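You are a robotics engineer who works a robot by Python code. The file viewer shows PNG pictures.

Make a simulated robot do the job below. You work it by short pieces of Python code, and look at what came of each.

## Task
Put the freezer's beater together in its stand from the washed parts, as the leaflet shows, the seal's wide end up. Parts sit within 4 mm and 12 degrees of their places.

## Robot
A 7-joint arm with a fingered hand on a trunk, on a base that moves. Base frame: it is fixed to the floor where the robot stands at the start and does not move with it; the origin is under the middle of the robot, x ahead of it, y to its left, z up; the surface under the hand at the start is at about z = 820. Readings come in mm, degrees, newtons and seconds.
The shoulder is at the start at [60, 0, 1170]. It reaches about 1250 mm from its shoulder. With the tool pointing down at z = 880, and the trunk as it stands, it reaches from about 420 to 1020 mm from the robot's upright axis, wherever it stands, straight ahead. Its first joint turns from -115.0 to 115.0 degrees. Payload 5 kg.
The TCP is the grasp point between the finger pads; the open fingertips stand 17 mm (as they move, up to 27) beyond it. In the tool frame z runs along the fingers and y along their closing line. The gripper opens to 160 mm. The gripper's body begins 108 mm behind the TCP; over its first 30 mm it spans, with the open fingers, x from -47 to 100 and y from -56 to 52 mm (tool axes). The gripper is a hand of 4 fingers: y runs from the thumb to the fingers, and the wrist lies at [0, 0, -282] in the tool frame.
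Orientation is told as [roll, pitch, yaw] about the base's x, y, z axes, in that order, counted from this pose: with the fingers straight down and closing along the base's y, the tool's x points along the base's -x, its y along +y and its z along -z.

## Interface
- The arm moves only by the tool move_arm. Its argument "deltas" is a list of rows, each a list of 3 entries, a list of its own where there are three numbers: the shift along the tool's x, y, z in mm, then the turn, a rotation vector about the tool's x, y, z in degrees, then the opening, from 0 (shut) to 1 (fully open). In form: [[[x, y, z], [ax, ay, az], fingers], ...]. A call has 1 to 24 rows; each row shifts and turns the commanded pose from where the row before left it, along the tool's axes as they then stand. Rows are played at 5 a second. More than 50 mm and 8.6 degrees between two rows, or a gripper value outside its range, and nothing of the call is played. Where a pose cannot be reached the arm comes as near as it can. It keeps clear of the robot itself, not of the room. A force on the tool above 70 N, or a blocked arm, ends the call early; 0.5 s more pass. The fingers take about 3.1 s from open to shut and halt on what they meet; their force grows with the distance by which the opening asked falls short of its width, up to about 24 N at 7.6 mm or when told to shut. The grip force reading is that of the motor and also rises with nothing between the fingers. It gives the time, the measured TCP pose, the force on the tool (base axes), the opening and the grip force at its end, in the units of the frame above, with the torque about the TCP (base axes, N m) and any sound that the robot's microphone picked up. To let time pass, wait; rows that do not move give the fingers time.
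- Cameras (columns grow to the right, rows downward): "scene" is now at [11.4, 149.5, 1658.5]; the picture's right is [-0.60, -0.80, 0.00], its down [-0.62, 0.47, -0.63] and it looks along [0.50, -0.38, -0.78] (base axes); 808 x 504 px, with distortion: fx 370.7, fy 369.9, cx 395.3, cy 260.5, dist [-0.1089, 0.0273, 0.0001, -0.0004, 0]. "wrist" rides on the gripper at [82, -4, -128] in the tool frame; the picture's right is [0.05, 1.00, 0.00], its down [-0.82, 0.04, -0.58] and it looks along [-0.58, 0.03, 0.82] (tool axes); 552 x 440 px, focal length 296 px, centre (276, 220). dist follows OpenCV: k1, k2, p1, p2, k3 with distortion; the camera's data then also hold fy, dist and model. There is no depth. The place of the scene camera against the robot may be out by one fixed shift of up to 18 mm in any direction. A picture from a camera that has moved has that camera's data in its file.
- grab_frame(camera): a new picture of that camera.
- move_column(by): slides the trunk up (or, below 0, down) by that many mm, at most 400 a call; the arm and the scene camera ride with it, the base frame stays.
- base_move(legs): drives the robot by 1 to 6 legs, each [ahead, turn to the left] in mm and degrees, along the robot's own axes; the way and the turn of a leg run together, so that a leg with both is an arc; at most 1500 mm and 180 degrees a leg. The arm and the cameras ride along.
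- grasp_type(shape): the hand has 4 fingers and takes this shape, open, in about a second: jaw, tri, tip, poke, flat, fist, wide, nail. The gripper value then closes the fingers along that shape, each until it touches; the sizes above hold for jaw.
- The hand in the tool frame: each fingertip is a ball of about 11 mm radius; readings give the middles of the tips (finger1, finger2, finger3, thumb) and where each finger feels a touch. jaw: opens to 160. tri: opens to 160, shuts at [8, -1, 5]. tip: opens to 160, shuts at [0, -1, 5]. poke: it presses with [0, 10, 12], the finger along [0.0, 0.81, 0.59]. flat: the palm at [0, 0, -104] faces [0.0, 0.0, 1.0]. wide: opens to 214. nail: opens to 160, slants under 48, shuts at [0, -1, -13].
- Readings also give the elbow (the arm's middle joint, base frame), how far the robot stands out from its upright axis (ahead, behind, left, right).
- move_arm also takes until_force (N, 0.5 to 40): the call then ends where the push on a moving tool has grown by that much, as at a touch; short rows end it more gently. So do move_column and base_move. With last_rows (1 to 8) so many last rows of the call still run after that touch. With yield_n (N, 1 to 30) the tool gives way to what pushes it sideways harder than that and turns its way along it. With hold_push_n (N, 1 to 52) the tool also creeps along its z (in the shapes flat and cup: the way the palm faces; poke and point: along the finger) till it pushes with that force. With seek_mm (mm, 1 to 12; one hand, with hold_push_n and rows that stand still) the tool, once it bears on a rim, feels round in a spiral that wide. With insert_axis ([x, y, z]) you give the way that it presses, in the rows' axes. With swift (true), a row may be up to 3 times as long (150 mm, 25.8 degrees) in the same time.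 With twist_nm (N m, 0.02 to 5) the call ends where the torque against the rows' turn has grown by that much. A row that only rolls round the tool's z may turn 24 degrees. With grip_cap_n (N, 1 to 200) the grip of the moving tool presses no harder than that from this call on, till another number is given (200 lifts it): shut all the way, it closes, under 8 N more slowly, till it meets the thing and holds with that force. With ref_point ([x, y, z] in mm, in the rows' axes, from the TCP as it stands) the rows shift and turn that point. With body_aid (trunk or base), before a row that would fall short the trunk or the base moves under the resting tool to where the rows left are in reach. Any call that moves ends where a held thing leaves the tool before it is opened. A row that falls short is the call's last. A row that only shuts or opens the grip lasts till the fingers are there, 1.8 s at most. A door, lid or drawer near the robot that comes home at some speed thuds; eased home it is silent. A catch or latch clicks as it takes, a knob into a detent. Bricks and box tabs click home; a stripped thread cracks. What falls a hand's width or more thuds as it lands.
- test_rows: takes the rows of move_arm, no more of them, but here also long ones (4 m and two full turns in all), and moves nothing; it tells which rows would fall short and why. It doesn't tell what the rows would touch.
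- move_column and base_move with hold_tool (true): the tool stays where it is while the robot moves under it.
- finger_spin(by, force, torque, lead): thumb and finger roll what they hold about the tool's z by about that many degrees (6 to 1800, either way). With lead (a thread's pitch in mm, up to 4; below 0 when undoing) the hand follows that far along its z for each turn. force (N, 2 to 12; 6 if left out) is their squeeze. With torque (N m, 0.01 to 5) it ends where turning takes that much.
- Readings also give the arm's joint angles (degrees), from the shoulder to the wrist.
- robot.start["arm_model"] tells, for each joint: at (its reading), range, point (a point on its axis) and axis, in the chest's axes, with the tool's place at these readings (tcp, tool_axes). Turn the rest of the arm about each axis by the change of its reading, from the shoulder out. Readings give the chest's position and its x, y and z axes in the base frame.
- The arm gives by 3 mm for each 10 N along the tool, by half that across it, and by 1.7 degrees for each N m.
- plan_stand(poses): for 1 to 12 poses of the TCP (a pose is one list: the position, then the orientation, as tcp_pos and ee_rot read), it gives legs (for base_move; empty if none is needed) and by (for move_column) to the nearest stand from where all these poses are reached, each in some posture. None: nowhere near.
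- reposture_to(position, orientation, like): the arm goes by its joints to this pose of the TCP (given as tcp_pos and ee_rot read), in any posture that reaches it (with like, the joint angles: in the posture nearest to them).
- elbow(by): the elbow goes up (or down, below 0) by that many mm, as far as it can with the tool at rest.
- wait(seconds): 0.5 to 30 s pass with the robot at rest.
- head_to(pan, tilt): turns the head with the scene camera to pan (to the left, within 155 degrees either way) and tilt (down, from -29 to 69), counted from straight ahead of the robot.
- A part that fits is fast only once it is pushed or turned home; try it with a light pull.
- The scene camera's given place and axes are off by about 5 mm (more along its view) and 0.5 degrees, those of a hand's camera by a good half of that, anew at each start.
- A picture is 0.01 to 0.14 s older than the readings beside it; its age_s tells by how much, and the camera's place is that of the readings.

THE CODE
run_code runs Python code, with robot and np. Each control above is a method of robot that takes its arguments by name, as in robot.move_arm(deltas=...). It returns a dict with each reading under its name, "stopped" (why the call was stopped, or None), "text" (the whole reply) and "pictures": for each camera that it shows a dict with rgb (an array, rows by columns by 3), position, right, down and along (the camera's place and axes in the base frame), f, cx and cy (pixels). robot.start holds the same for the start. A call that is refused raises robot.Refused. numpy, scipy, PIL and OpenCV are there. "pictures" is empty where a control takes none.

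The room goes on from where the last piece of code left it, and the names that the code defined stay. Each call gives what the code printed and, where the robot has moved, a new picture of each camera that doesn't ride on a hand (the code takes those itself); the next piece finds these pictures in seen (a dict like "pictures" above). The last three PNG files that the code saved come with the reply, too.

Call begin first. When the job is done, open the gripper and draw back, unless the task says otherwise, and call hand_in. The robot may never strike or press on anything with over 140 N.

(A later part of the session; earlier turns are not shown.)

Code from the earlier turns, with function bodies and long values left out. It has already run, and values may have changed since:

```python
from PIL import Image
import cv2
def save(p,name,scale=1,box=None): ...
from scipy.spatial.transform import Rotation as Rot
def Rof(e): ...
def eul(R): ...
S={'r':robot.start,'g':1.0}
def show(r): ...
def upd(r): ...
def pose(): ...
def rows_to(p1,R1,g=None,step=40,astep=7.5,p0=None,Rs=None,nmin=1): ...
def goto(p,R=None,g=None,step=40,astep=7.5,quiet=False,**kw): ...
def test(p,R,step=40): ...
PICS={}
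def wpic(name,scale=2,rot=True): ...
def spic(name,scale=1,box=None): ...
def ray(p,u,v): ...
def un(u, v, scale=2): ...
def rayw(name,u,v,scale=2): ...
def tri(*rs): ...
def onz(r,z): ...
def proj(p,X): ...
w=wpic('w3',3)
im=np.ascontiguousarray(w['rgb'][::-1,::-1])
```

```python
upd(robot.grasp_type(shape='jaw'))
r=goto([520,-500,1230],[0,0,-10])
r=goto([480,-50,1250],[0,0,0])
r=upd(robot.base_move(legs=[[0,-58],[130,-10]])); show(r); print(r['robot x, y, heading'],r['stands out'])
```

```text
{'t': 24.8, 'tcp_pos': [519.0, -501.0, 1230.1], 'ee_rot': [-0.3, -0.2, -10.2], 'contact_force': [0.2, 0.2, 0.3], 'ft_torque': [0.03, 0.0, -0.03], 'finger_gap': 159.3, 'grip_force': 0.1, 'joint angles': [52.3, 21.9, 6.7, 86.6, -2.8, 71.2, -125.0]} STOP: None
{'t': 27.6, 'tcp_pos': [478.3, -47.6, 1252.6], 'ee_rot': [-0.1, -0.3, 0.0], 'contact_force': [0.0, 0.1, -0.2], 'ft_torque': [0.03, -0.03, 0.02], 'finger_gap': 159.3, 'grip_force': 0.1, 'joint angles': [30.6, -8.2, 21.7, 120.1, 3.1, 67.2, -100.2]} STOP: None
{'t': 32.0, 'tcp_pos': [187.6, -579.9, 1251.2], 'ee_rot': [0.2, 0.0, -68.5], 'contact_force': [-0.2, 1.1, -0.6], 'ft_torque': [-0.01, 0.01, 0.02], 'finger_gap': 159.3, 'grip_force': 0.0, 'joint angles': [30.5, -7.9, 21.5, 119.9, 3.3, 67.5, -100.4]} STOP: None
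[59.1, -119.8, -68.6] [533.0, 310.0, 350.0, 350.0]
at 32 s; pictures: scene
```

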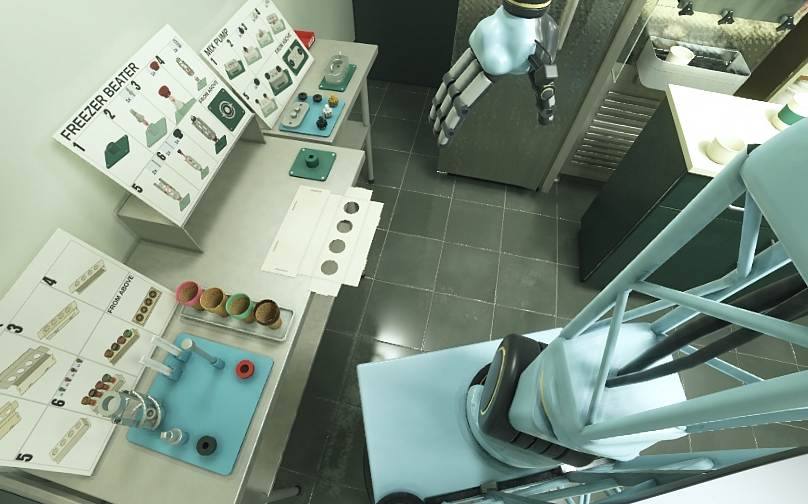

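```python
r=upd(robot.base_move(legs=[[0,-31],[330,0],[0,99.6]])); show(r); print(r['robot x, y, heading'],r['stands out'],r['chest position'])
upd(robot.head_to(pan=-10,tilt=50))
```

```text
{'t': 39.9, 'tcp_pos': [484.1, -495.8, 1251.7], 'ee_rot': [0.1, 0.0, -1.2], 'contact_force': [0.6, 0.0, 0.2], 'ft_torque': [-0.01, 0.04, 0.0], 'finger_gap': 159.3, 'grip_force': 0.0, 'joint angles': [30.4, -7.9, 21.5, 120.0, 3.3, 67.4, -100.3]} STOP: None
[4.2, -440.0, -1.4] [533.0, 310.0, 350.0, 350.0] [5.1, -438.5, 1170.2]
at 41 s; pictures: scene
```

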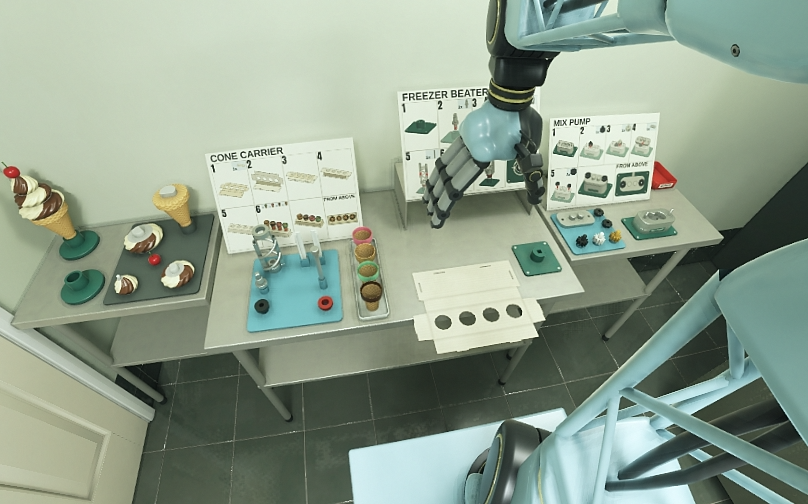

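```python
r=upd(robot.base_move(legs=[[80,0]])); show(r); print(r['robot x, y, heading'],r['stands out'],r['chest position'])
def settle(p,R,tol=0.4,n=3,**kw):
    R=np.array(R,float)
    if R.shape==(3,): R=Rof(R)
    r=goto(p,R,quiet=True,**kw)
    r=upd(robot.wait(seconds=0.5))
    return r
r=settle([600,-60,1120],[0,0,0]); show(r); wpic('m1',2)
r=settle([560,-170,1080],[0,0,20]); show(r); wpic('m2',2)
r=settle([570,70,1080],[0,0,-20]); show(r); wpic('m3',2)
```

```text
{'t': 42.5, 'tcp_pos': [562.6, -497.8, 1251.5], 'ee_rot': [0.2, 0.0, -1.1], 'contact_force': [0.3, -0.1, -0.2], 'ft_torque': [-0.04, 0.0, -0.01], 'finger_gap': 159.3, 'grip_force': 0.1, 'joint angles': [30.4, -7.9, 21.5, 119.9, 3.3, 67.5, -100.4]} STOP: None
[83.0, -443.1, -0.9] [532.0, 310.0, 350.0, 350.0] [84.4, -439.3, 1170.4]
{'t': 45.8, 'tcp_pos': [601.4, -59.8, 1118.7], 'ee_rot': [-0.2, 0.2, -0.3], 'contact_force': [-0.3, 0.6, -0.4], 'ft_torque': [-0.01, -0.02, 0.03], 'finger_gap': 159.3, 'grip_force': 0.1, 'joint angles': [-6.6, 22.8, 42.8, 107.3, -18.3, 57.2, -33.4]} STOP: None
{'t': 47.6, 'tcp_pos': [559.4, -168.8, 1082.3], 'ee_rot': [0.0, -0.2, 20.2], 'contact_force': [0.0, 0.0, -0.3], 'ft_torque': [-0.02, -0.01, -0.01], 'finger_gap': 159.3, 'grip_force': 0.1, 'joint angles': [8.3, 14.9, 48.2, 123.5, -15.2, 47.3, -62.1]} STOP: None
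{'t': 49.8, 'tcp_pos': [570.2, 67.5, 1077.6], 'ee_rot': [0.3, 0.1, -20.1], 'contact_force': [-0.3, -0.5, 0.0], 'ft_torque': [0.0, -0.01, 0.01], 'finger_gap': 159.3, 'grip_force': 0.1, 'joint angles': [-24.7, 31.1, 35.9, 99.1, -21.1, 56.5, -2.7]} STOP: None
at 50 s; pictures: scene, m1.png, m2.png, m3.png
```

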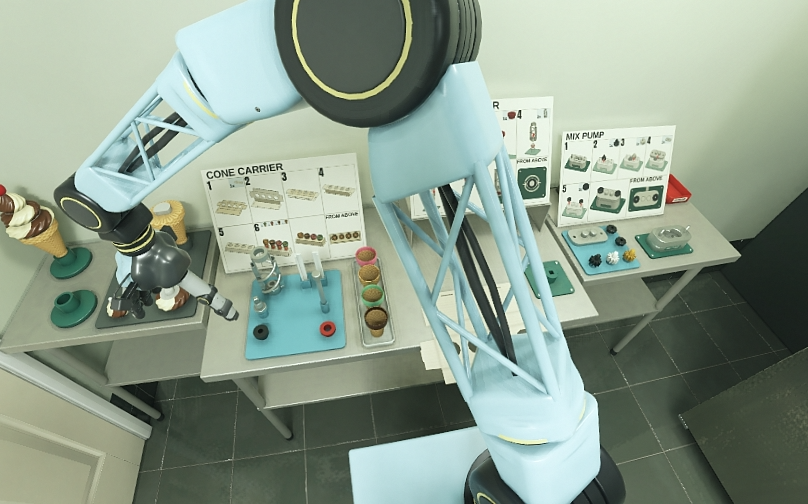

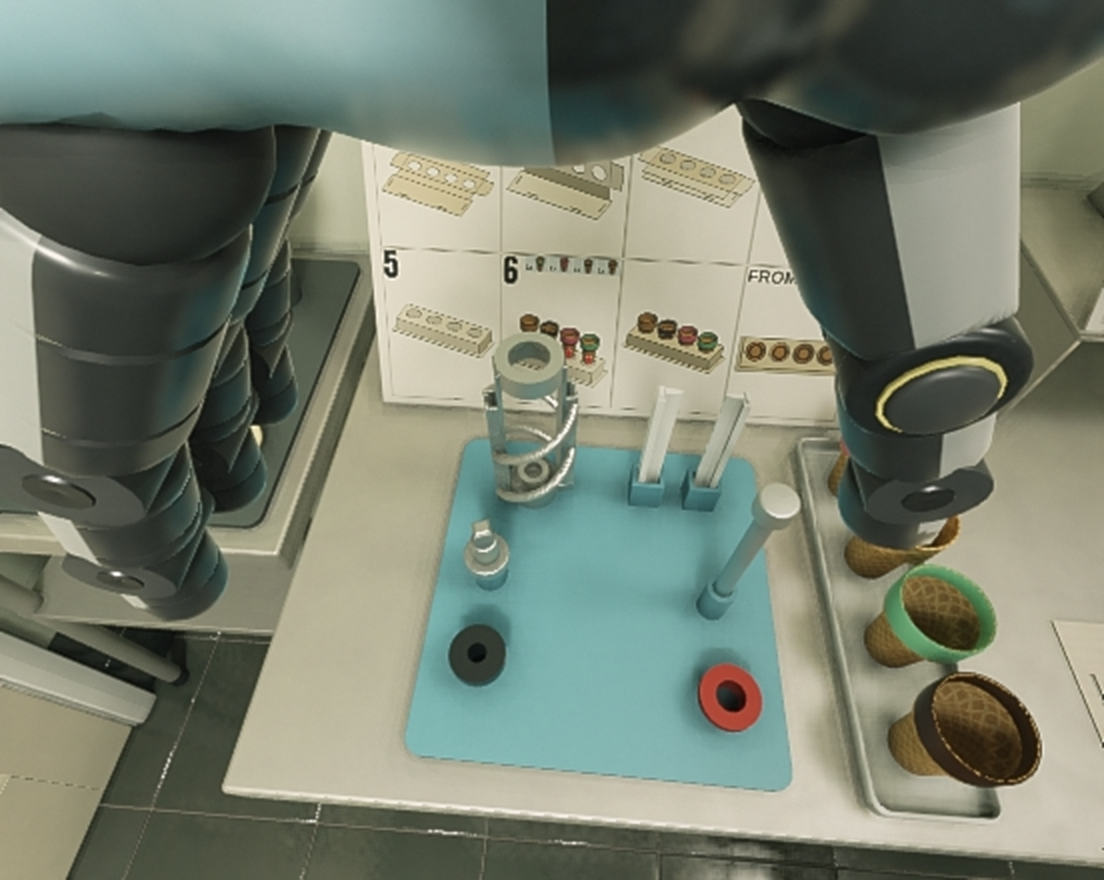

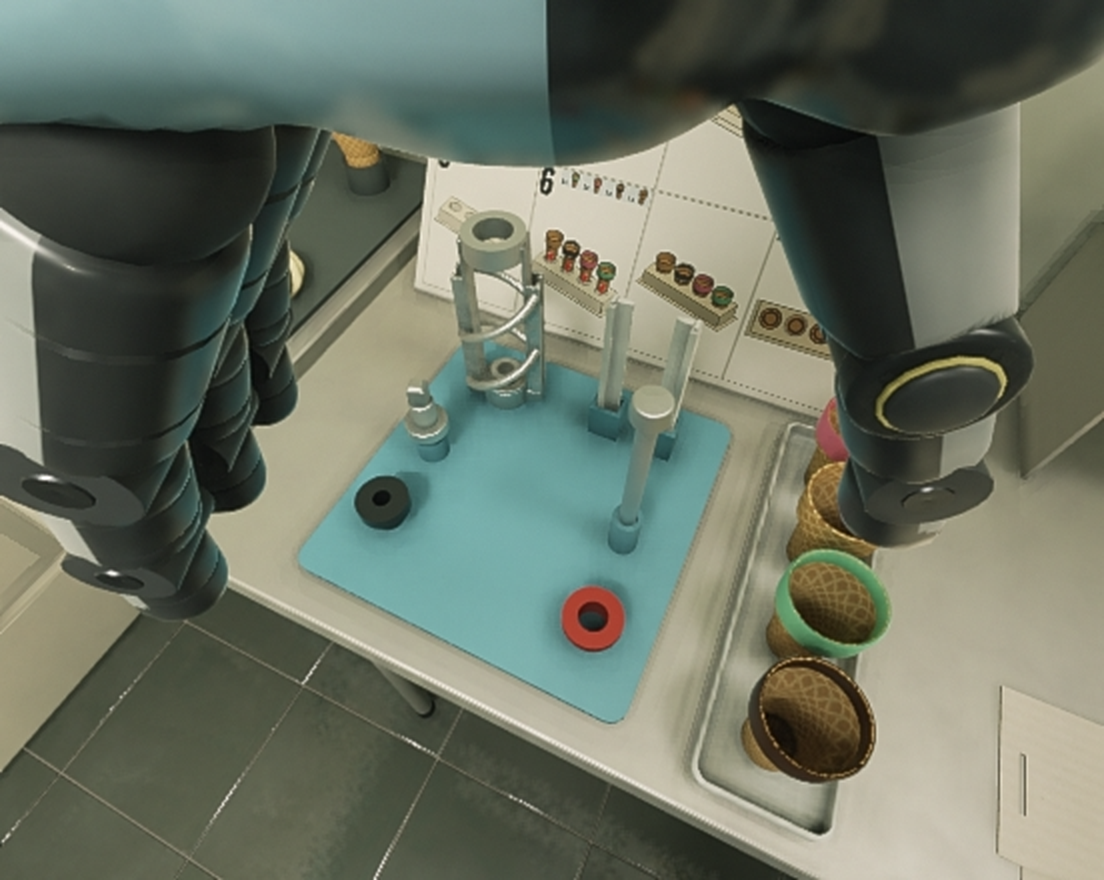

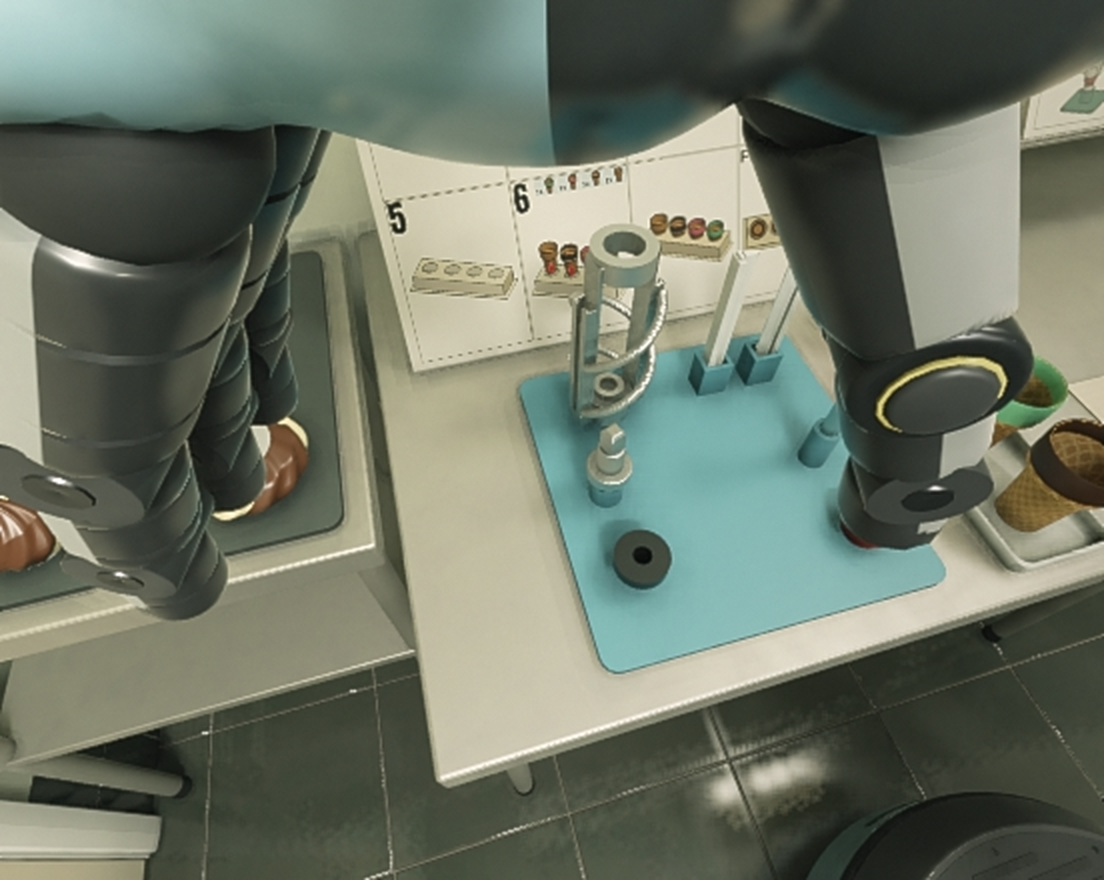

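```python
F={'cage top':[(529,354),(492,230),(624,243)],
'hub top':[(532,469),(506,368),(608,384)],
'shaft top':[(481,527),(418,387),(612,431)],
'bearing':[(476,653),(381,498),(641,555)],
'seal':[(731,696),(593,616),None],
'rod top':[(778,500),(654,403),None],
'bladeA top':[(669,391),(621,303),(740,254)],
'bladeB top':[(738,399),(688,321),None],
'mat FL':[(411,750),(304,568),(612,669)],
'mat BL':[(465,442),None,(522,382)],
'leaf BL':[(383,402),(414,287),(415,371)],
}
for k,v in F.items():
    print(k,tri(*[rayw(n,*uv) for n,uv in zip(['m1','m2','m3'],v) if uv]))
print('cone pink',tri(rayw('m1',940,612),rayw('m2',832,602)),tri(rayw('m1',978,730),rayw('m2',814,718)))
print('leaflet 6',tri(rayw('m1',511,270),rayw('m2',546,182),rayw('m3',521,199)))
```

```text
cage top (array([769.8, -39.7, 978.8]), [0.8, 1.0, 0.2])
hub top (array([769.9, -39.6, 846.9]), [0.6, 0.4, 0.4])
shaft top (array([694.4, -11.2, 892.9]), [0.2, 1.0, 0.9])
bearing (array([626.8, -10.6, 844.2]), [0.3, 0.4, 0.7])
seal (array([ 608.4, -177.9,  837.9]), [0.2, 0.2])
rod top (array([ 676.8, -176.7,  974.7]), [0.3, 0.3])
bladeA top (array([ 772.3, -129.7,  947.1]), [1.6, 1.3, 1.5])
bladeB top (array([ 763.5, -174. ,  953.1]), [1.0, 1.0])
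mat FL (array([571.3,  28. , 809.8]), [1.3, 2.2, 1.8])
mat BL (array([805.9,  21.3, 829.5]), [0.4, 0.4])
leaf BL (array([856.3, 105.1, 816.5]), [0.7, 0.4, 0.8])
cone pink (array([ 654.3, -303. ,  881.7]), [0.4, 0.4]) (array([ 587.8, -302.6,  881.4]), [0.4, 0.4])
leaflet 6 (array([917.7, -13.2, 922.4]), [0.7, 0.5, 0.4])
at 50 s; pictures: none, as the robot has not moved
```

```python
cal=[([660,-90,1060],[0,0,0]),([700,-90,1080],[0,-20,0]),([700,-20,1070],[15,-10,-35]),([700,-170,1070],[-15,-10,35]),
([720,-150,1080],[0,10,60]),([740,-100,1090],[0,15,10]),([720,-40,1080],[0,5,-60]),([640,-100,1130],[20,0,0]),([640,-100,1130],[-20,0,0]),([600,-100,1050],[0,-15,0])]
for i,(p,e) in enumerate(cal):
    t=test(p,e)
    if 'every row' not in t: print(i,t); continue
    r=settle(p,e); show(r); wpic('c%d'%i,1)
ims=[PICS['c%d'%i]['rgb'][::-1,::-1] for i in range(10) if 'c%d'%i in PICS]
while len(ims)<12: ims.append(ims[0]*0)
save(np.vstack([np.hstack(ims[i:i+4]) for i in (0,4,8)]),'cal.png',0.8)
```

```text
{'t': 51.8, 'tcp_pos': [661.6, -90.6, 1060.6], 'ee_rot': [-0.2, -0.1, -0.2], 'contact_force': [-0.4, 0.0, -0.1], 'ft_torque': [-0.02, -0.01, 0.01], 'finger_gap': 159.3, 'grip_force': 0.2, 'joint angles': [-5.4, 29.2, 38.8, 106.0, -22.9, 52.8, -36.3]} STOP: None
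{'t': 53.3, 'tcp_pos': [698.3, -88.5, 1081.9], 'ee_rot': [-0.2, -19.7, 0.1], 'contact_force': [0.1, 0.0, 0.9], 'ft_torque': [-0.01, 0.0, 0.01], 'finger_gap': 159.3, 'grip_force': 0.0, 'joint angles': [-13.6, 22.3, 30.6, 112.6, -39.7, 38.9, -21.1]} STOP: None
{'t': 55.5, 'tcp_pos': [700.5, -18.9, 1068.3], 'ee_rot': [15.2, -10.1, -34.9], 'contact_force': [-0.8, 0.3, -0.3], 'ft_torque': [-0.05, 0.06, 0.03], 'finger_gap': 159.3, 'grip_force': 0.1, 'joint angles': [-19.0, 25.8, 27.0, 108.0, -30.9, 34.8, 7.7]} STOP: None
{'t': 58.6, 'tcp_pos': [700.4, -171.9, 1069.9], 'ee_rot': [-15.1, -9.8, 35.1], 'contact_force': [-0.5, -0.9, 0.1], 'ft_torque': [-0.01, -0.01, 0.03], 'finger_gap': 159.3, 'grip_force': 0.0, 'joint angles': [-1.5, 23.1, 39.0, 115.1, -43.6, 45.4, -57.0]} STOP: None
{'t': 60.5, 'tcp_pos': [719.5, -149.0, 1080.7], 'ee_rot': [0.1, 9.7, 60.2], 'contact_force': [0.1, -0.1, 0.4], 'ft_torque': [-0.03, 0.02, 0.06], 'finger_gap': 159.3, 'grip_force': 0.1, 'joint angles': [3.0, 37.7, 48.0, 95.3, -32.3, 71.1, -96.4]} STOP: None
{'t': 62.7, 'tcp_pos': [740.0, -100.8, 1089.7], 'ee_rot': [-0.2, 15.0, 9.8], 'contact_force': [-0.1, -0.2, 0.2], 'ft_torque': [-0.02, -0.01, -0.02], 'finger_gap': 159.3, 'grip_force': 0.0, 'joint angles': [-5.4, 41.5, 37.9, 82.6, -17.8, 77.4, -56.4]} STOP: None
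{'t': 65.7, 'tcp_pos': [719.5, -40.0, 1079.6], 'ee_rot': [0.2, 5.2, -59.8], 'contact_force': [0.0, -0.4, -0.1], 'ft_torque': [0.01, 0.0, -0.02], 'finger_gap': 159.3, 'grip_force': 0.0, 'joint angles': [-17.3, 32.2, 23.4, 93.0, -8.5, 56.4, 10.7]} STOP: None
{'t': 68.5, 'tcp_pos': [641.7, -97.7, 1131.3], 'ee_rot': [19.8, 0.1, -0.1], 'contact_force': [0.4, 0.1, 0.0], 'ft_torque': [-0.01, -0.02, 0.03], 'finger_gap': 159.3, 'grip_force': 0.1, 'joint angles': [13.8, 20.0, 49.6, 113.5, 2.6, 42.7, -60.3]} STOP: None
{'t': 70.7, 'tcp_pos': [639.7, -101.5, 1130.0], 'ee_rot': [-20.1, 0.0, 0.0], 'contact_force': [0.0, 0.2, 0.2], 'ft_torque': [0.0, -0.01, -0.01], 'finger_gap': 159.3, 'grip_force': 0.1, 'joint angles': [-17.3, 28.2, 34.0, 97.8, -29.3, 76.5, -29.7]} STOP: None
{'t': 72.5, 'tcp_pos': [597.9, -99.1, 1050.0], 'ee_rot': [0.1, -14.9, 0.1], 'contact_force': [-0.1, -0.3, 0.1], 'ft_torque': [-0.01, 0.0, -0.01], 'finger_gap': 159.3, 'grip_force': 0.1, 'joint angles': [-14.1, 18.0, 33.2, 123.2, -35.7, 35.7, -17.9]} STOP: None
at 72 s; pictures: scene, c8.png, c9.png, cal.png
```

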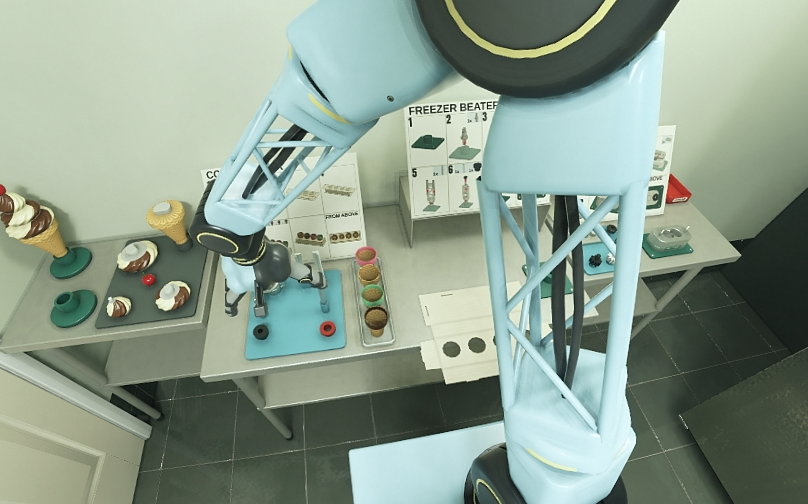

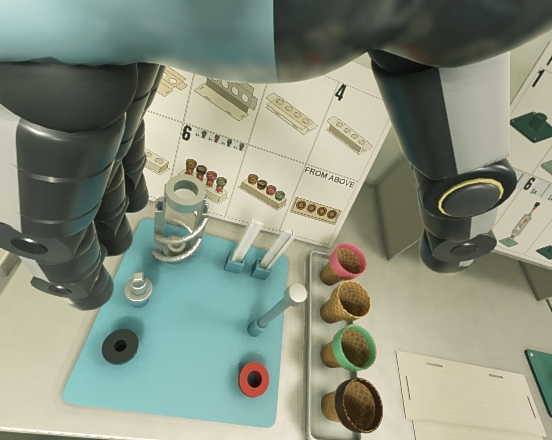

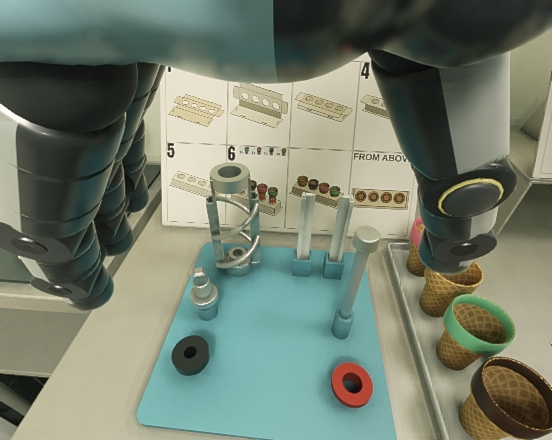

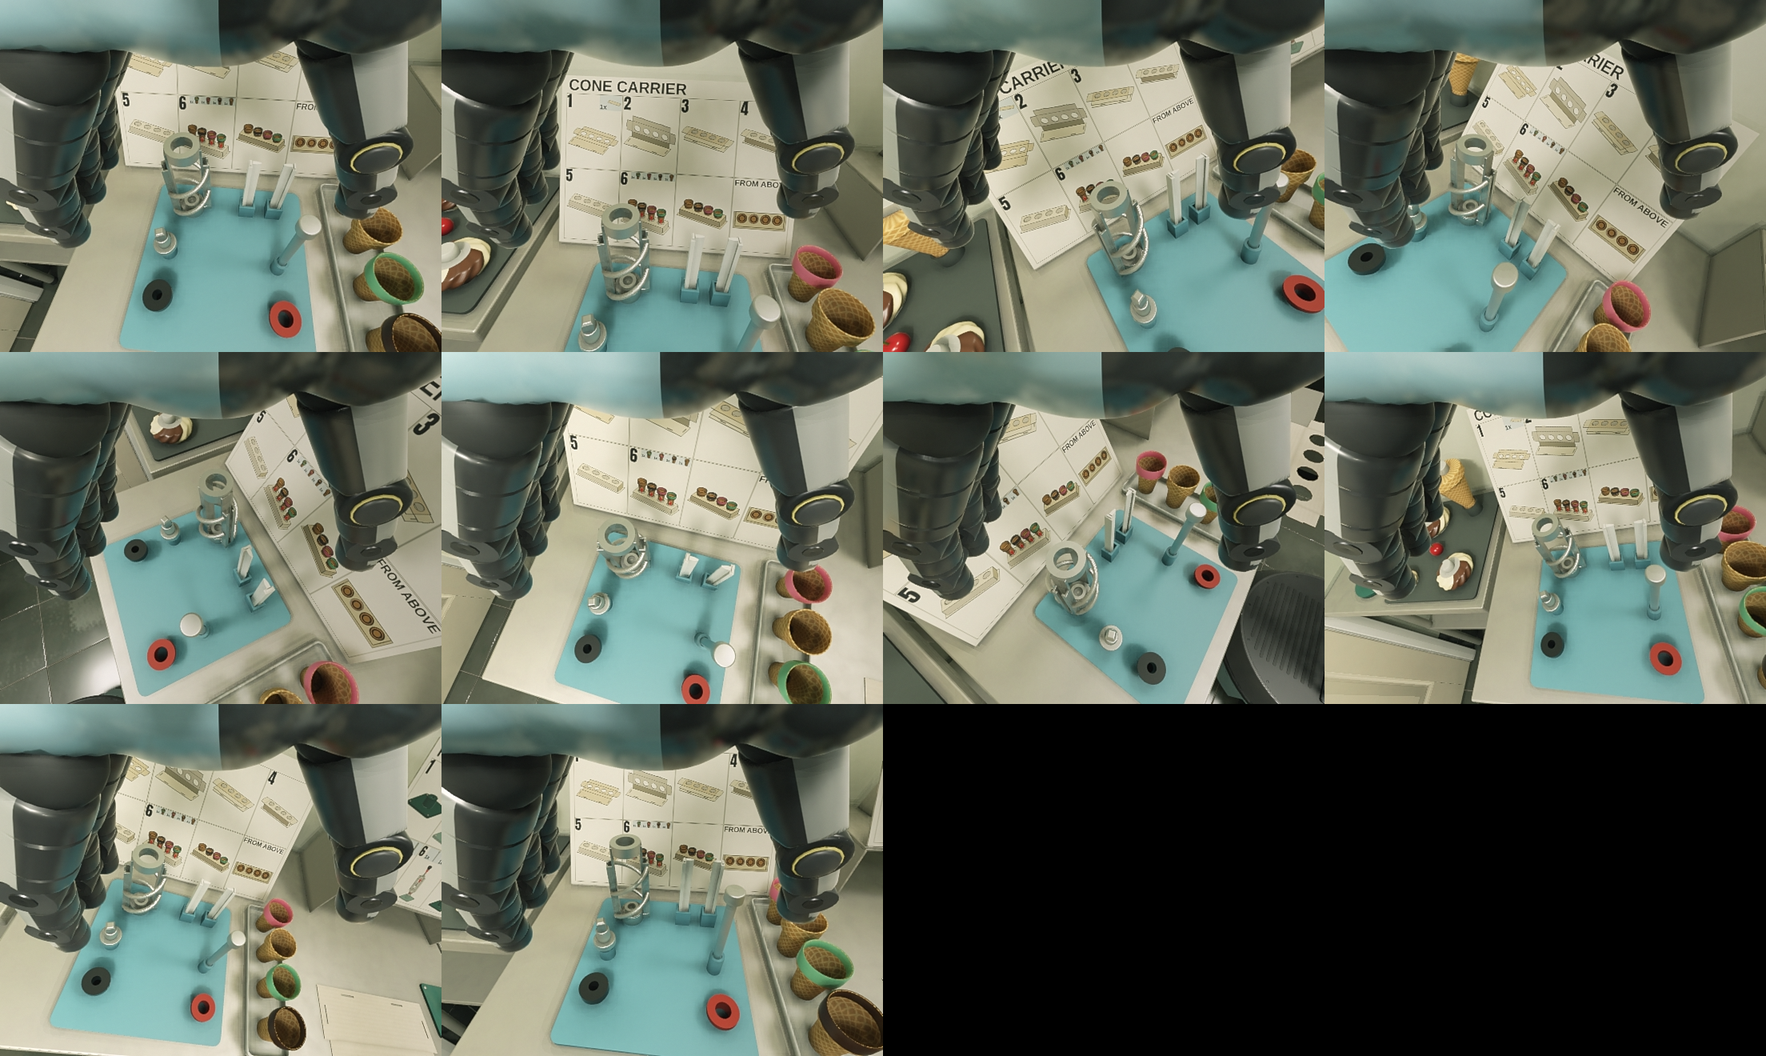

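```python
names=['c%d'%i for i in range(10)]+['m1','m2','m3']
def camR(p): return np.c_[p['right'],p['down'],p['along']]
for n in names[:6]:
    p=PICS[n];tp,tR=p['tcp']
    print((tR.T@(p['position']-tp)).round(2),Rot.from_matrix(tR.T@camR(p)).as_euler('xyz',degrees=True).round(2))
st=np.stack([cv2.cvtColor(PICS[n]['rgb'],cv2.COLOR_RGB2GRAY) for n in names]).astype(float)
hm=np.zeros((440,552),np.uint8)
poly=np.array([(0,0),(552,0),(552,30),(515,55),(520,210),(490,282),(415,282),(405,170),(365,62),(300,90),(170,80),(155,215),(122,312),(60,315),(0,275)])
cv2.fillPoly(hm,[poly],1); hm=hm[::-1,::-1].copy()
sift=cv2.SIFT_create(contrastThreshold=0.02)
FE={}
for n in names:
    g=cv2.resize(cv2.cvtColor(PICS[n]['rgb'],cv2.COLOR_RGB2GRAY),None,fx=2,fy=2,interpolation=cv2.INTER_CUBIC)
    k,d=sift.detectAndCompute(g,cv2.resize(1-hm,None,fx=2,fy=2,interpolation=cv2.INTER_NEAREST))
    FE[n]=((np.array([q.pt for q in k])-0.25+0.5)/2-0.5,d)
par={}
def find(a):
    while par.setdefault(a,a)!=a: a=par[a]
    return a
bf=cv2.BFMatcher()
for i,a in enumerate(names):
    for b in names[i+1:]:
        for m,m2 in bf.knnMatch(FE[a][1],FE[b][1],k=2):
            if m.distance<0.7*m2.distance:
                X,e=tri(ray(PICS[a],*FE[a][0][m.queryIdx]),ray(PICS[b],*FE[b][0][m.trainIdx]))
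                if max(e)<2.5 and 500<X[0]<1100 and 780<X[2]<1150:
                    par[find((a,m.queryIdx))]=find((b,m.trainIdx))
tr={}
for k in list(par): tr.setdefault(find(k),[]).append(k)
tracks=[]
for t in tr.values():
    if len(t)>=4 and len(set(a for a,_ in t))==len(t):
        X,e=tri(*[ray(PICS[a],*FE[a][0][j]) for a,j in t])
        if max(e)<4: tracks.append((X,[(names.index(a),FE[a][0][j]) for a,j in t]))
print(len(tracks),np.bincount([i for _,t in tracks for i,_ in t]))
```

```text
[  82.76   -5.13 -127.23] [-3.534e+01 -4.000e-02  8.697e+01]
[  81.61   -4.14 -127.46] [-35.35   0.    87.02]
[  83.01   -4.16 -128.23] [-35.2    0.15  87.04]
[  81.33   -3.09 -128.18] [-35.25   0.14  87.09]
[  80.91   -3.43 -127.39] [-3.522e+01 -1.000e-02  8.702e+01]
[  83.17   -3.99 -126.47] [-35.35   0.    86.96]
288 [148 157 132 149  86 110 107 118 148 125 147  79  60]
at 72 s; pictures: none, as the robot has not moved
```

```python
from scipy.optimize import least_squares
from scipy.sparse import lil_matrix
Tc=np.mean([PICS[n]['tcp'][1].T@(PICS[n]['position']-PICS[n]['tcp'][0]) for n in names],0)
Rc=Rot.from_matrix([PICS[n]['tcp'][1].T@camR(PICS[n]) for n in names]).mean().as_matrix()
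print(Tc,Rot.from_matrix(Rc).as_euler('xyz',degrees=True))
oi=np.array([i for _,t in tracks for i,_ in t]);oj=np.array([j for j,(_,t) in enumerate(tracks) for _ in t]);ouv=np.array([u for _,t in tracks for _,u in t])
NV=len(names)
def BA(src,sp=0.5,sr=0.08,freeK=True):
    if src=='cam':
        P=np.array([PICS[n]['position'] for n in names]);RR=np.array([Rot.from_matrix(camR(PICS[n])).as_matrix() for n in names])
    else:
        P=np.array([PICS[n]['tcp'][0]+PICS[n]['tcp'][1]@Tc for n in names]);RR=np.array([PICS[n]['tcp'][1]@Rc for n in names])
    def res(x):
        dt,dr,K=x[:3],x[3:6],x[6:10]
        v=x[10:10+6*NV].reshape(NV,6);X=x[10+6*NV:].reshape(-1,3)
        Rv=RR@Rot.from_rotvec(np.radians(dr+v[:,3:])).as_matrix()
        Pv=P+np.einsum('nij,nj->ni',RR,dt+v[:,:3])
        c=np.einsum('nji,nj->ni',Rv[oi],X[oj]-Pv[oi])
        xy=c[:,:2]/c[:,2:]
        xy=xy*(1+K[3]*(xy**2).sum(1,keepdims=True))
        uv=xy*(295.6+K[0])+[276+K[1],220+K[2]]
        e=(uv-ouv)/0.3
        n=np.linalg.norm(e,axis=1,keepdims=True)+1e-9
        e=e*np.sqrt(np.log1p(n**2/2)*2)/n
        return np.r_[e.ravel(),(v/([sp]*3+[sr]*3)).ravel(),dt/3,dr/0.4,K/(np.array([1,1,1,0.01]) if freeK else 1e-4)]
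    x0=np.r_[np.zeros(10+6*NV),np.array([X for X,_ in tracks]).ravel()]
    m=len(res(x0));Sp=lil_matrix((m,len(x0)))
    for k in range(len(oi)):
        Sp[2*k:2*k+2,:10]=1;Sp[2*k:2*k+2,10+6*oi[k]:16+6*oi[k]]=1;Sp[2*k:2*k+2,10+6*NV+3*oj[k]:13+6*NV+3*oj[k]]=1
    for k in range(6*NV): Sp[2*len(oi)+k,10+k]=1
    for k in range(10): Sp[2*len(oi)+6*NV+k,k]=1
    from scipy.optimize._numdiff import approx_derivative,group_columns
    from scipy.sparse.linalg import spsolve
    import scipy.sparse as sps
    Sp=Sp.tocsc();gr=group_columns(Sp);x=x0.copy()
    for it in range(25):
        J=approx_derivative(res,x,method='2-point',abs_step=1e-5,sparsity=(Sp,gr));r=res(x)
        H=(J.T@J).tocsc();dx=spsolve(H+1e-6*sps.eye(len(x)),-J.T@r)
        a=1
        while a>0.01 and (res(x+a*dx)**2).sum()>(r**2).sum(): a/=2
        x+=a*dx
    C=np.linalg.inv(H.toarray());v=x[10:10+6*NV].reshape(NV,6)
    print(src,'cost',(res(x)**2).sum().round(),'n',m,'off',x[:10].round(3),'sd',np.sqrt(np.diag(C))[:10].round(3),'view rms',v.std(0).round(3))
    return x
xc=BA('cam');xt=BA('tcp');xc0=BA('cam',freeK=False)
```

```text
[  82.25770294   -4.03150698 -127.46042016] [-3.52733088e+01 -3.93048584e-04  8.70672187e+01]
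cam cost 1219.0 n 3220 off [-1.479e+00  3.037e+00 -7.130e+00 -4.700e-02  7.900e-02  4.100e-02
 -2.830e-01 -2.570e-01 -7.600e-02 -2.000e-03] sd [0.625 0.625 1.077 0.076 0.091 0.099 0.588 0.357 0.342 0.002] view rms [0.262 0.318 0.472 0.043 0.044 0.047]
tcp cost 1217.0 n 3220 off [-7.540e-01  4.636e+00 -6.314e+00 -5.900e-02 -9.600e-02  1.050e-01
  4.100e-02 -3.390e-01  1.260e-01 -1.000e-03] sd [0.616 0.623 1.074 0.075 0.09  0.099 0.586 0.357 0.339 0.002] view rms [0.267 0.301 0.438 0.042 0.048 0.055]
cam cost 1224.0 n 3220 off [-1.162  3.104 -7.51  -0.046  0.085  0.045  0.    -0.    -0.    -0.   ] sd [0.573 0.603 0.904 0.06  0.08  0.1   0.    0.    0.    0.   ] view rms [0.267 0.33  0.481 0.044 0.047 0.049]
at 72 s; pictures: none, as the robot has not moved
```

```python
for i in range(4):
    r=upd(robot.wait(seconds=0.5)); w=robot.grab_frame(camera='wrist')['pictures']['wrist']
    tp,tR=pose()
    print(r['tcp_pos'],r['ee_rot'],w['position'],(tR.T@(w['position']-tp)).round(2),r['joint angles'],r['chest position'])
for i in range(3):
    r=upd(robot.move_arm(deltas=[[[0,0,0],[0,0,0],1]])); w=r['pictures'].get('wrist') or robot.grab_frame(camera='wrist')['pictures']['wrist']
    tp,tR=pose()
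    print(list(r['pictures']),r['tcp_pos'],r['ee_rot'],w['position'],(tR.T@(w['position']-tp)).round(2),r['joint angles'],r['chest position'])
for i in range(6):
    r=upd(robot.move_arm(deltas=[[[0,1,0],[0,0,0],1]])); w=robot.grab_frame(camera='wrist')['pictures']['wrist']
    tp,tR=pose()
    print(r['tcp_pos'],r['ee_rot'],w['position'],(tR.T@(w['position']-tp)).round(2),r['joint angles'],r['chest position'])
```

```text
[598.0, -99.1, 1050.0] [0.1, -14.9, 0.1] [ 485.  -103.3 1152.2] [  82.93   -3.78 -127.83] [-14.1, 18.0, 33.2, 123.2, -35.7, 35.7, -17.9] [84.9, -439.8, 1169.1]
[598.0, -99.1, 1050.0] [0.1, -14.9, 0.1] [ 485.  -103.3 1152.2] [  82.93   -3.78 -127.83] [-14.1, 18.0, 33.2, 123.2, -35.7, 35.7, -17.9] [84.9, -439.8, 1169.1]
[598.0, -99.1, 1050.0] [0.1, -14.9, 0.1] [ 485.  -103.3 1152.2] [  82.93   -3.78 -127.83] [-14.1, 18.0, 33.2, 123.2, -35.7, 35.7, -17.9] [84.9, -439.8, 1169.1]
[597.9, -99.1, 1050.0] [0.1, -14.9, 0.1] [ 485.  -103.3 1152.2] [  82.83   -3.78 -127.8 ] [-14.1, 18.0, 33.2, 123.2, -35.7, 35.7, -17.9] [84.9, -439.8, 1169.1]
[] [598.0, -99.1, 1050.0] [0.1, -14.9, 0.1] [ 485.  -103.3 1152.2] [  82.93   -3.78 -127.83] [-14.1, 18.0, 33.2, 123.2, -35.7, 35.7, -17.9] [84.9, -439.8, 1169.1]
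[] [598.0, -99.1, 1050.0] [0.1, -14.9, 0.1] [ 485.  -103.3 1152.2] [  82.93   -3.78 -127.83] [-14.1, 18.0, 33.2, 123.2, -35.7, 35.7, -17.9] [84.9, -439.8, 1169.1]
[] [597.9, -99.1, 1050.0] [0.1, -14.9, 0.1] [ 485.  -103.3 1152.2] [  82.83   -3.78 -127.8 ] [-14.1, 18.0, 33.2, 123.2, -35.7, 35.7, -17.9] [84.9, -439.8, 1169.1]
[596.9, -98.3, 1048.6] [0.1, -14.9, 0.1] [ 485.7 -103.5 1151.5] [  81.01   -4.78 -128.04] [-14.2, 18.1, 33.2, 123.1, -35.8, 35.8, -17.8] [85.0, -439.8, 1169.1]
[597.4, -98.2, 1048.4] [0.1, -14.9, 0.1] [ 486.4 -101.2 1150.9] [  80.92   -2.58 -127.6 ] [-14.2, 18.2, 33.2, 123.0, -35.8, 35.8, -17.8] [84.9, -439.9, 1169.1]
[597.3, -98.1, 1048.4] [0.1, -14.9, 0.1] [ 486.3 -101.2 1150.9] [  80.92   -2.68 -127.6 ] [-14.2, 18.2, 33.2, 123.0, -35.8, 35.8, -17.8] [84.9, -439.9, 1169.1]
[598.6, -95.9, 1049.9] [0.1, -14.9, 0.1] [ 486.6 -100.3 1151.8] [  82.04   -3.98 -127.28] [-14.4, 18.3, 33.2, 122.8, -35.7, 36.0, -17.7] [84.8, -439.9, 1169.1]
[599.2, -95.5, 1049.8] [0.1, -14.9, 0.1] [ 485.8  -99.1 1151. ] [  83.57   -3.18 -126.96] [-14.5, 18.4, 33.2, 122.7, -35.8, 36.1, -17.6] [84.9, -439.8, 1169.1]
[599.2, -93.4, 1049.7] [0.1, -14.9, 0.1] [ 488.  -97. 1152.] [  81.16   -3.18 -127.46] [-14.6, 18.5, 33.2, 122.5, -35.9, 36.2, -17.5] [84.9, -439.8, 1169.1]
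at 78 s; pictures: scene
```

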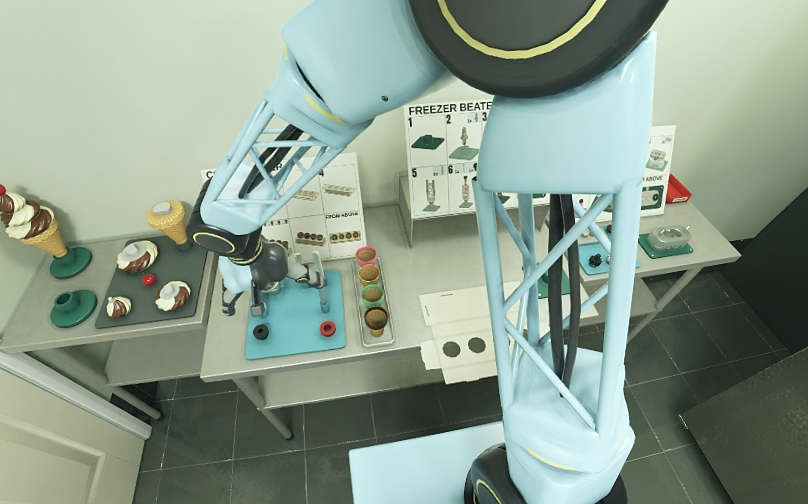

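```python
DT=(xc[:3]+xt[:3])/2; DR=(xc[3:6]+xt[3:6])/2
DT=np.array([-1.05,3.75,-6.9]);
RcT=Rc@Rot.from_rotvec(np.radians(DR)).as_matrix(); TcT=Tc+Rc@DT
print(TcT,DR)
def fix(w):
    if w.get('fixed'): return w
    tp,tR=w['tcp'];Rw=Rot.from_matrix(camR(w)).as_matrix()
    R=Rot.from_matrix([tR,Rw@Rc.T]).mean().as_matrix()
    p=(tp+(np.array(w['position'])-R@Tc))/2
    w['raw']=(np.array(w['position']),Rw)
    w['T']=(p,R); setcam(w); w['fixed']=True
    return w
def setcam(w):
    p,R=w['T'];C=R@RcT
    w['position']=p+R@TcT;w['right'],w['down'],w['along']=C[:,0],C[:,1],C[:,2]
for n in names: fix(PICS[n])
S['cmd']=pose()
def resync(): S['cmd']=pose()
def play(rows,quiet=False,**kw):
    p,R=S['cmd'];p=p.copy()
    for i in range(0,len(rows),24):
        r=upd(robot.move_arm(deltas=rows[i:i+24],**kw))
        if r['stopped']: break
    for d,a,g in rows:
        p=p+R@np.array(d);R=R@Rot.from_rotvec(np.radians(a)).as_matrix()
    S['g']=rows[-1][2]
    if r['stopped'] or 'hold_push_n' in kw or 'yield_n' in kw: resync()
    else: S['cmd']=(p,R)
    if not quiet: show(r); print('   cmd',S['cmd'][0].round(1),eul(S['cmd'][1]).round(1))
    return r
def go(p,R=None,g=None,step=35,astep=7,quiet=False,rest=2,**kw):
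    p0,Rs=S['cmd']
    if R is None: R=Rs
    R=np.array(R,float)
    if R.shape==(3,): R=Rof(R)
    if g is None: g=S['g']
    rows=rows_to(p,R,g,step,astep,p0,Rs)+[[[0,0,0],[0,0,0],float(g)]]*rest
    return play(rows,quiet,**kw)
def rel(d,**kw): return go(S['cmd'][0]+np.array(d,float),**kw)
def blend(k=0.3):
    p,R=S['cmd'];pm,Rm=pose()
    S['cmd']=(p+k*(pm-p),R@Rot.from_rotvec(k*Rot.from_matrix(R.T@Rm).as_rotvec()).as_matrix())
def wp(name,scale=2,out=True):
    w=robot.grab_frame(camera='wrist')['pictures']['wrist']
    w['tcp']=pose();w['cmd']=S['cmd'];fix(w);PICS[name]=w
    if out: save(np.ascontiguousarray(w['rgb'][::-1,::-1]),name+'.png',scale)
    return w
def zoom(name,X,half=50,scale=8,curves=[],pts=[],fn=None,gamma=1):
    # crop (turned upright) round the world point X, with overlays
    w=PICS[name]
    u,v=proj(w,X)[0];u,v=551-u,439-v
    hx,hy=(half,half) if np.isscalar(half) else half
    x0,y0=int(round(u-hx)),int(round(v-hy))
    im=Image.fromarray(np.ascontiguousarray(w['rgb'][::-1,::-1])).crop((x0,y0,x0+2*hx,y0+2*hy)).resize((2*hx*scale,2*hy*scale),Image.BICUBIC)
    a=np.array(im)
    if gamma!=1: a=(255*(a/255.)**gamma).astype(np.uint8)
    def tp(P):
        q=proj(w,P);return np.c_[(551-q[:,0]-x0+.5)*scale-.5,(439-q[:,1]-y0+.5)*scale-.5]
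    cols=[(255,0,0),(0,0,255),(255,0,255),(0,160,0),(255,140,0)]
    for i,c in enumerate(curves):
        cv2.polylines(a,[np.round(tp(c)*16).astype(np.int32)],False,cols[i%5],1,cv2.LINE_AA,4)
    for P in pts:
        q=tp(P)[0];cv2.drawMarker(a,(int(round(q[0])),int(round(q[1]))),(255,0,0),cv2.MARKER_CROSS,9,1)
    w['zoom']=(x0,y0,scale)
    if fn: Image.fromarray(a).save(fn)
    return a
def rz(name,u,v):
    x0,y0,s=PICS[name]['zoom']
    return ray(PICS[name],551-((u+.5)/s-.5+x0),439-((v+.5)/s-.5+y0))
def circ(c,r,R=np.eye(3),n=48):
    t=np.linspace(0,2*np.pi,n+1);return np.array(c)+np.c_[r*np.cos(t),r*np.sin(t),0*t]@R.T
def Rz(a): return Rot.from_euler('z',a,degrees=True).as_matrix()
def rect(c,a,b,yaw,R=np.eye(3)):
    return np.array(c)+np.array([[a,b,0],[-a,b,0],[-a,-b,0],[a,-b,0],[a,b,0]])/2@(R@Rz(yaw)).T
def grid(ims,fn,nc=2):
    ims=list(ims)
    while len(ims)%nc: ims.append(ims[0]*0)
    Image.fromarray(np.vstack([np.hstack(ims[i:i+nc]) for i in range(0,len(ims),nc)])).save(fn)
for k,v in F.items():
    print(k,tri(*[rayw(n,*uv) for n,uv in zip(['m1','m2','m3'],v) if uv]))
go([770,-150,1030],[0,0,0]); wp('b1')
go([800,-150,1030],[0,25,0]); wp('b2')
grid([zoom('b1',[765,-150,900],(60,70),7),zoom('b2',[765,-150,900],(60,70),7)],'z.png')
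```

```text
[  83.12584283   -5.12730651 -135.25917368] [-0.05319141 -0.00869071  0.0729154 ]
cage top (array([768.6, -40.7, 987.6]), [0.4, 0.2, 0.2])
hub top (array([768.8, -40.5, 856.2]), [0.9, 1.1, 0.7])
shaft top (array([693.6, -12.1, 902. ]), [0.5, 0.3, 0.5])
bearing (array([626.3, -11.3, 853.3]), [0.8, 0.4, 0.4])
seal (array([ 608. , -178.2,  847.2]), [0.4, 0.4])
rod top (array([ 675.9, -177.2,  983.6]), [0.3, 0.3])
bladeA top (array([ 771. , -130.4,  956.1]), [1.4, 0.6, 1.2])
bladeB top (array([ 762.3, -174.5,  962.2]), [1.6, 1.6])
mat FL (array([571. ,  27.2, 819. ]), [1.3, 1.5, 1.5])
mat BL (array([803.8,  20.4, 839.7]), [0.4, 0.4])
leaf BL (array([855. , 103.7, 826.4]), [1.2, 0.8, 0.5])
{'t': 80.0, 'tcp_pos': [768.4, -151.7, 1032.3], 'ee_rot': [0.1, -0.1, 0.1], 'contact_force': [0.4, 0.2, 0.3], 'ft_torque': [-0.01, -0.02, -0.04], 'finger_gap': 159.3, 'grip_force': 0.0, 'joint angles': [-0.4, 37.1, 36.1, 96.8, -25.7, 54.6, -45.1]} STOP: None
   cmd [ 770. -150. 1030.] [0. 0. 0.]
{'t': 81.7, 'tcp_pos': [800.6, -151.5, 1031.5], 'ee_rot': [0.2, 24.7, -0.4], 'contact_force': [-0.3, 0.2, -0.4], 'ft_torque': [0.02, -0.01, -0.02], 'finger_gap': 159.3, 'grip_force': 0.1, 'joint angles': [-1.7, 53.4, 37.3, 70.8, -16.5, 85.6, -54.4]} STOP: None
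   cmd [ 800. -150. 1030.] [ 0. 25.  0.]
at 82 s; pictures: scene, b1.png, b2.png, z.png
```

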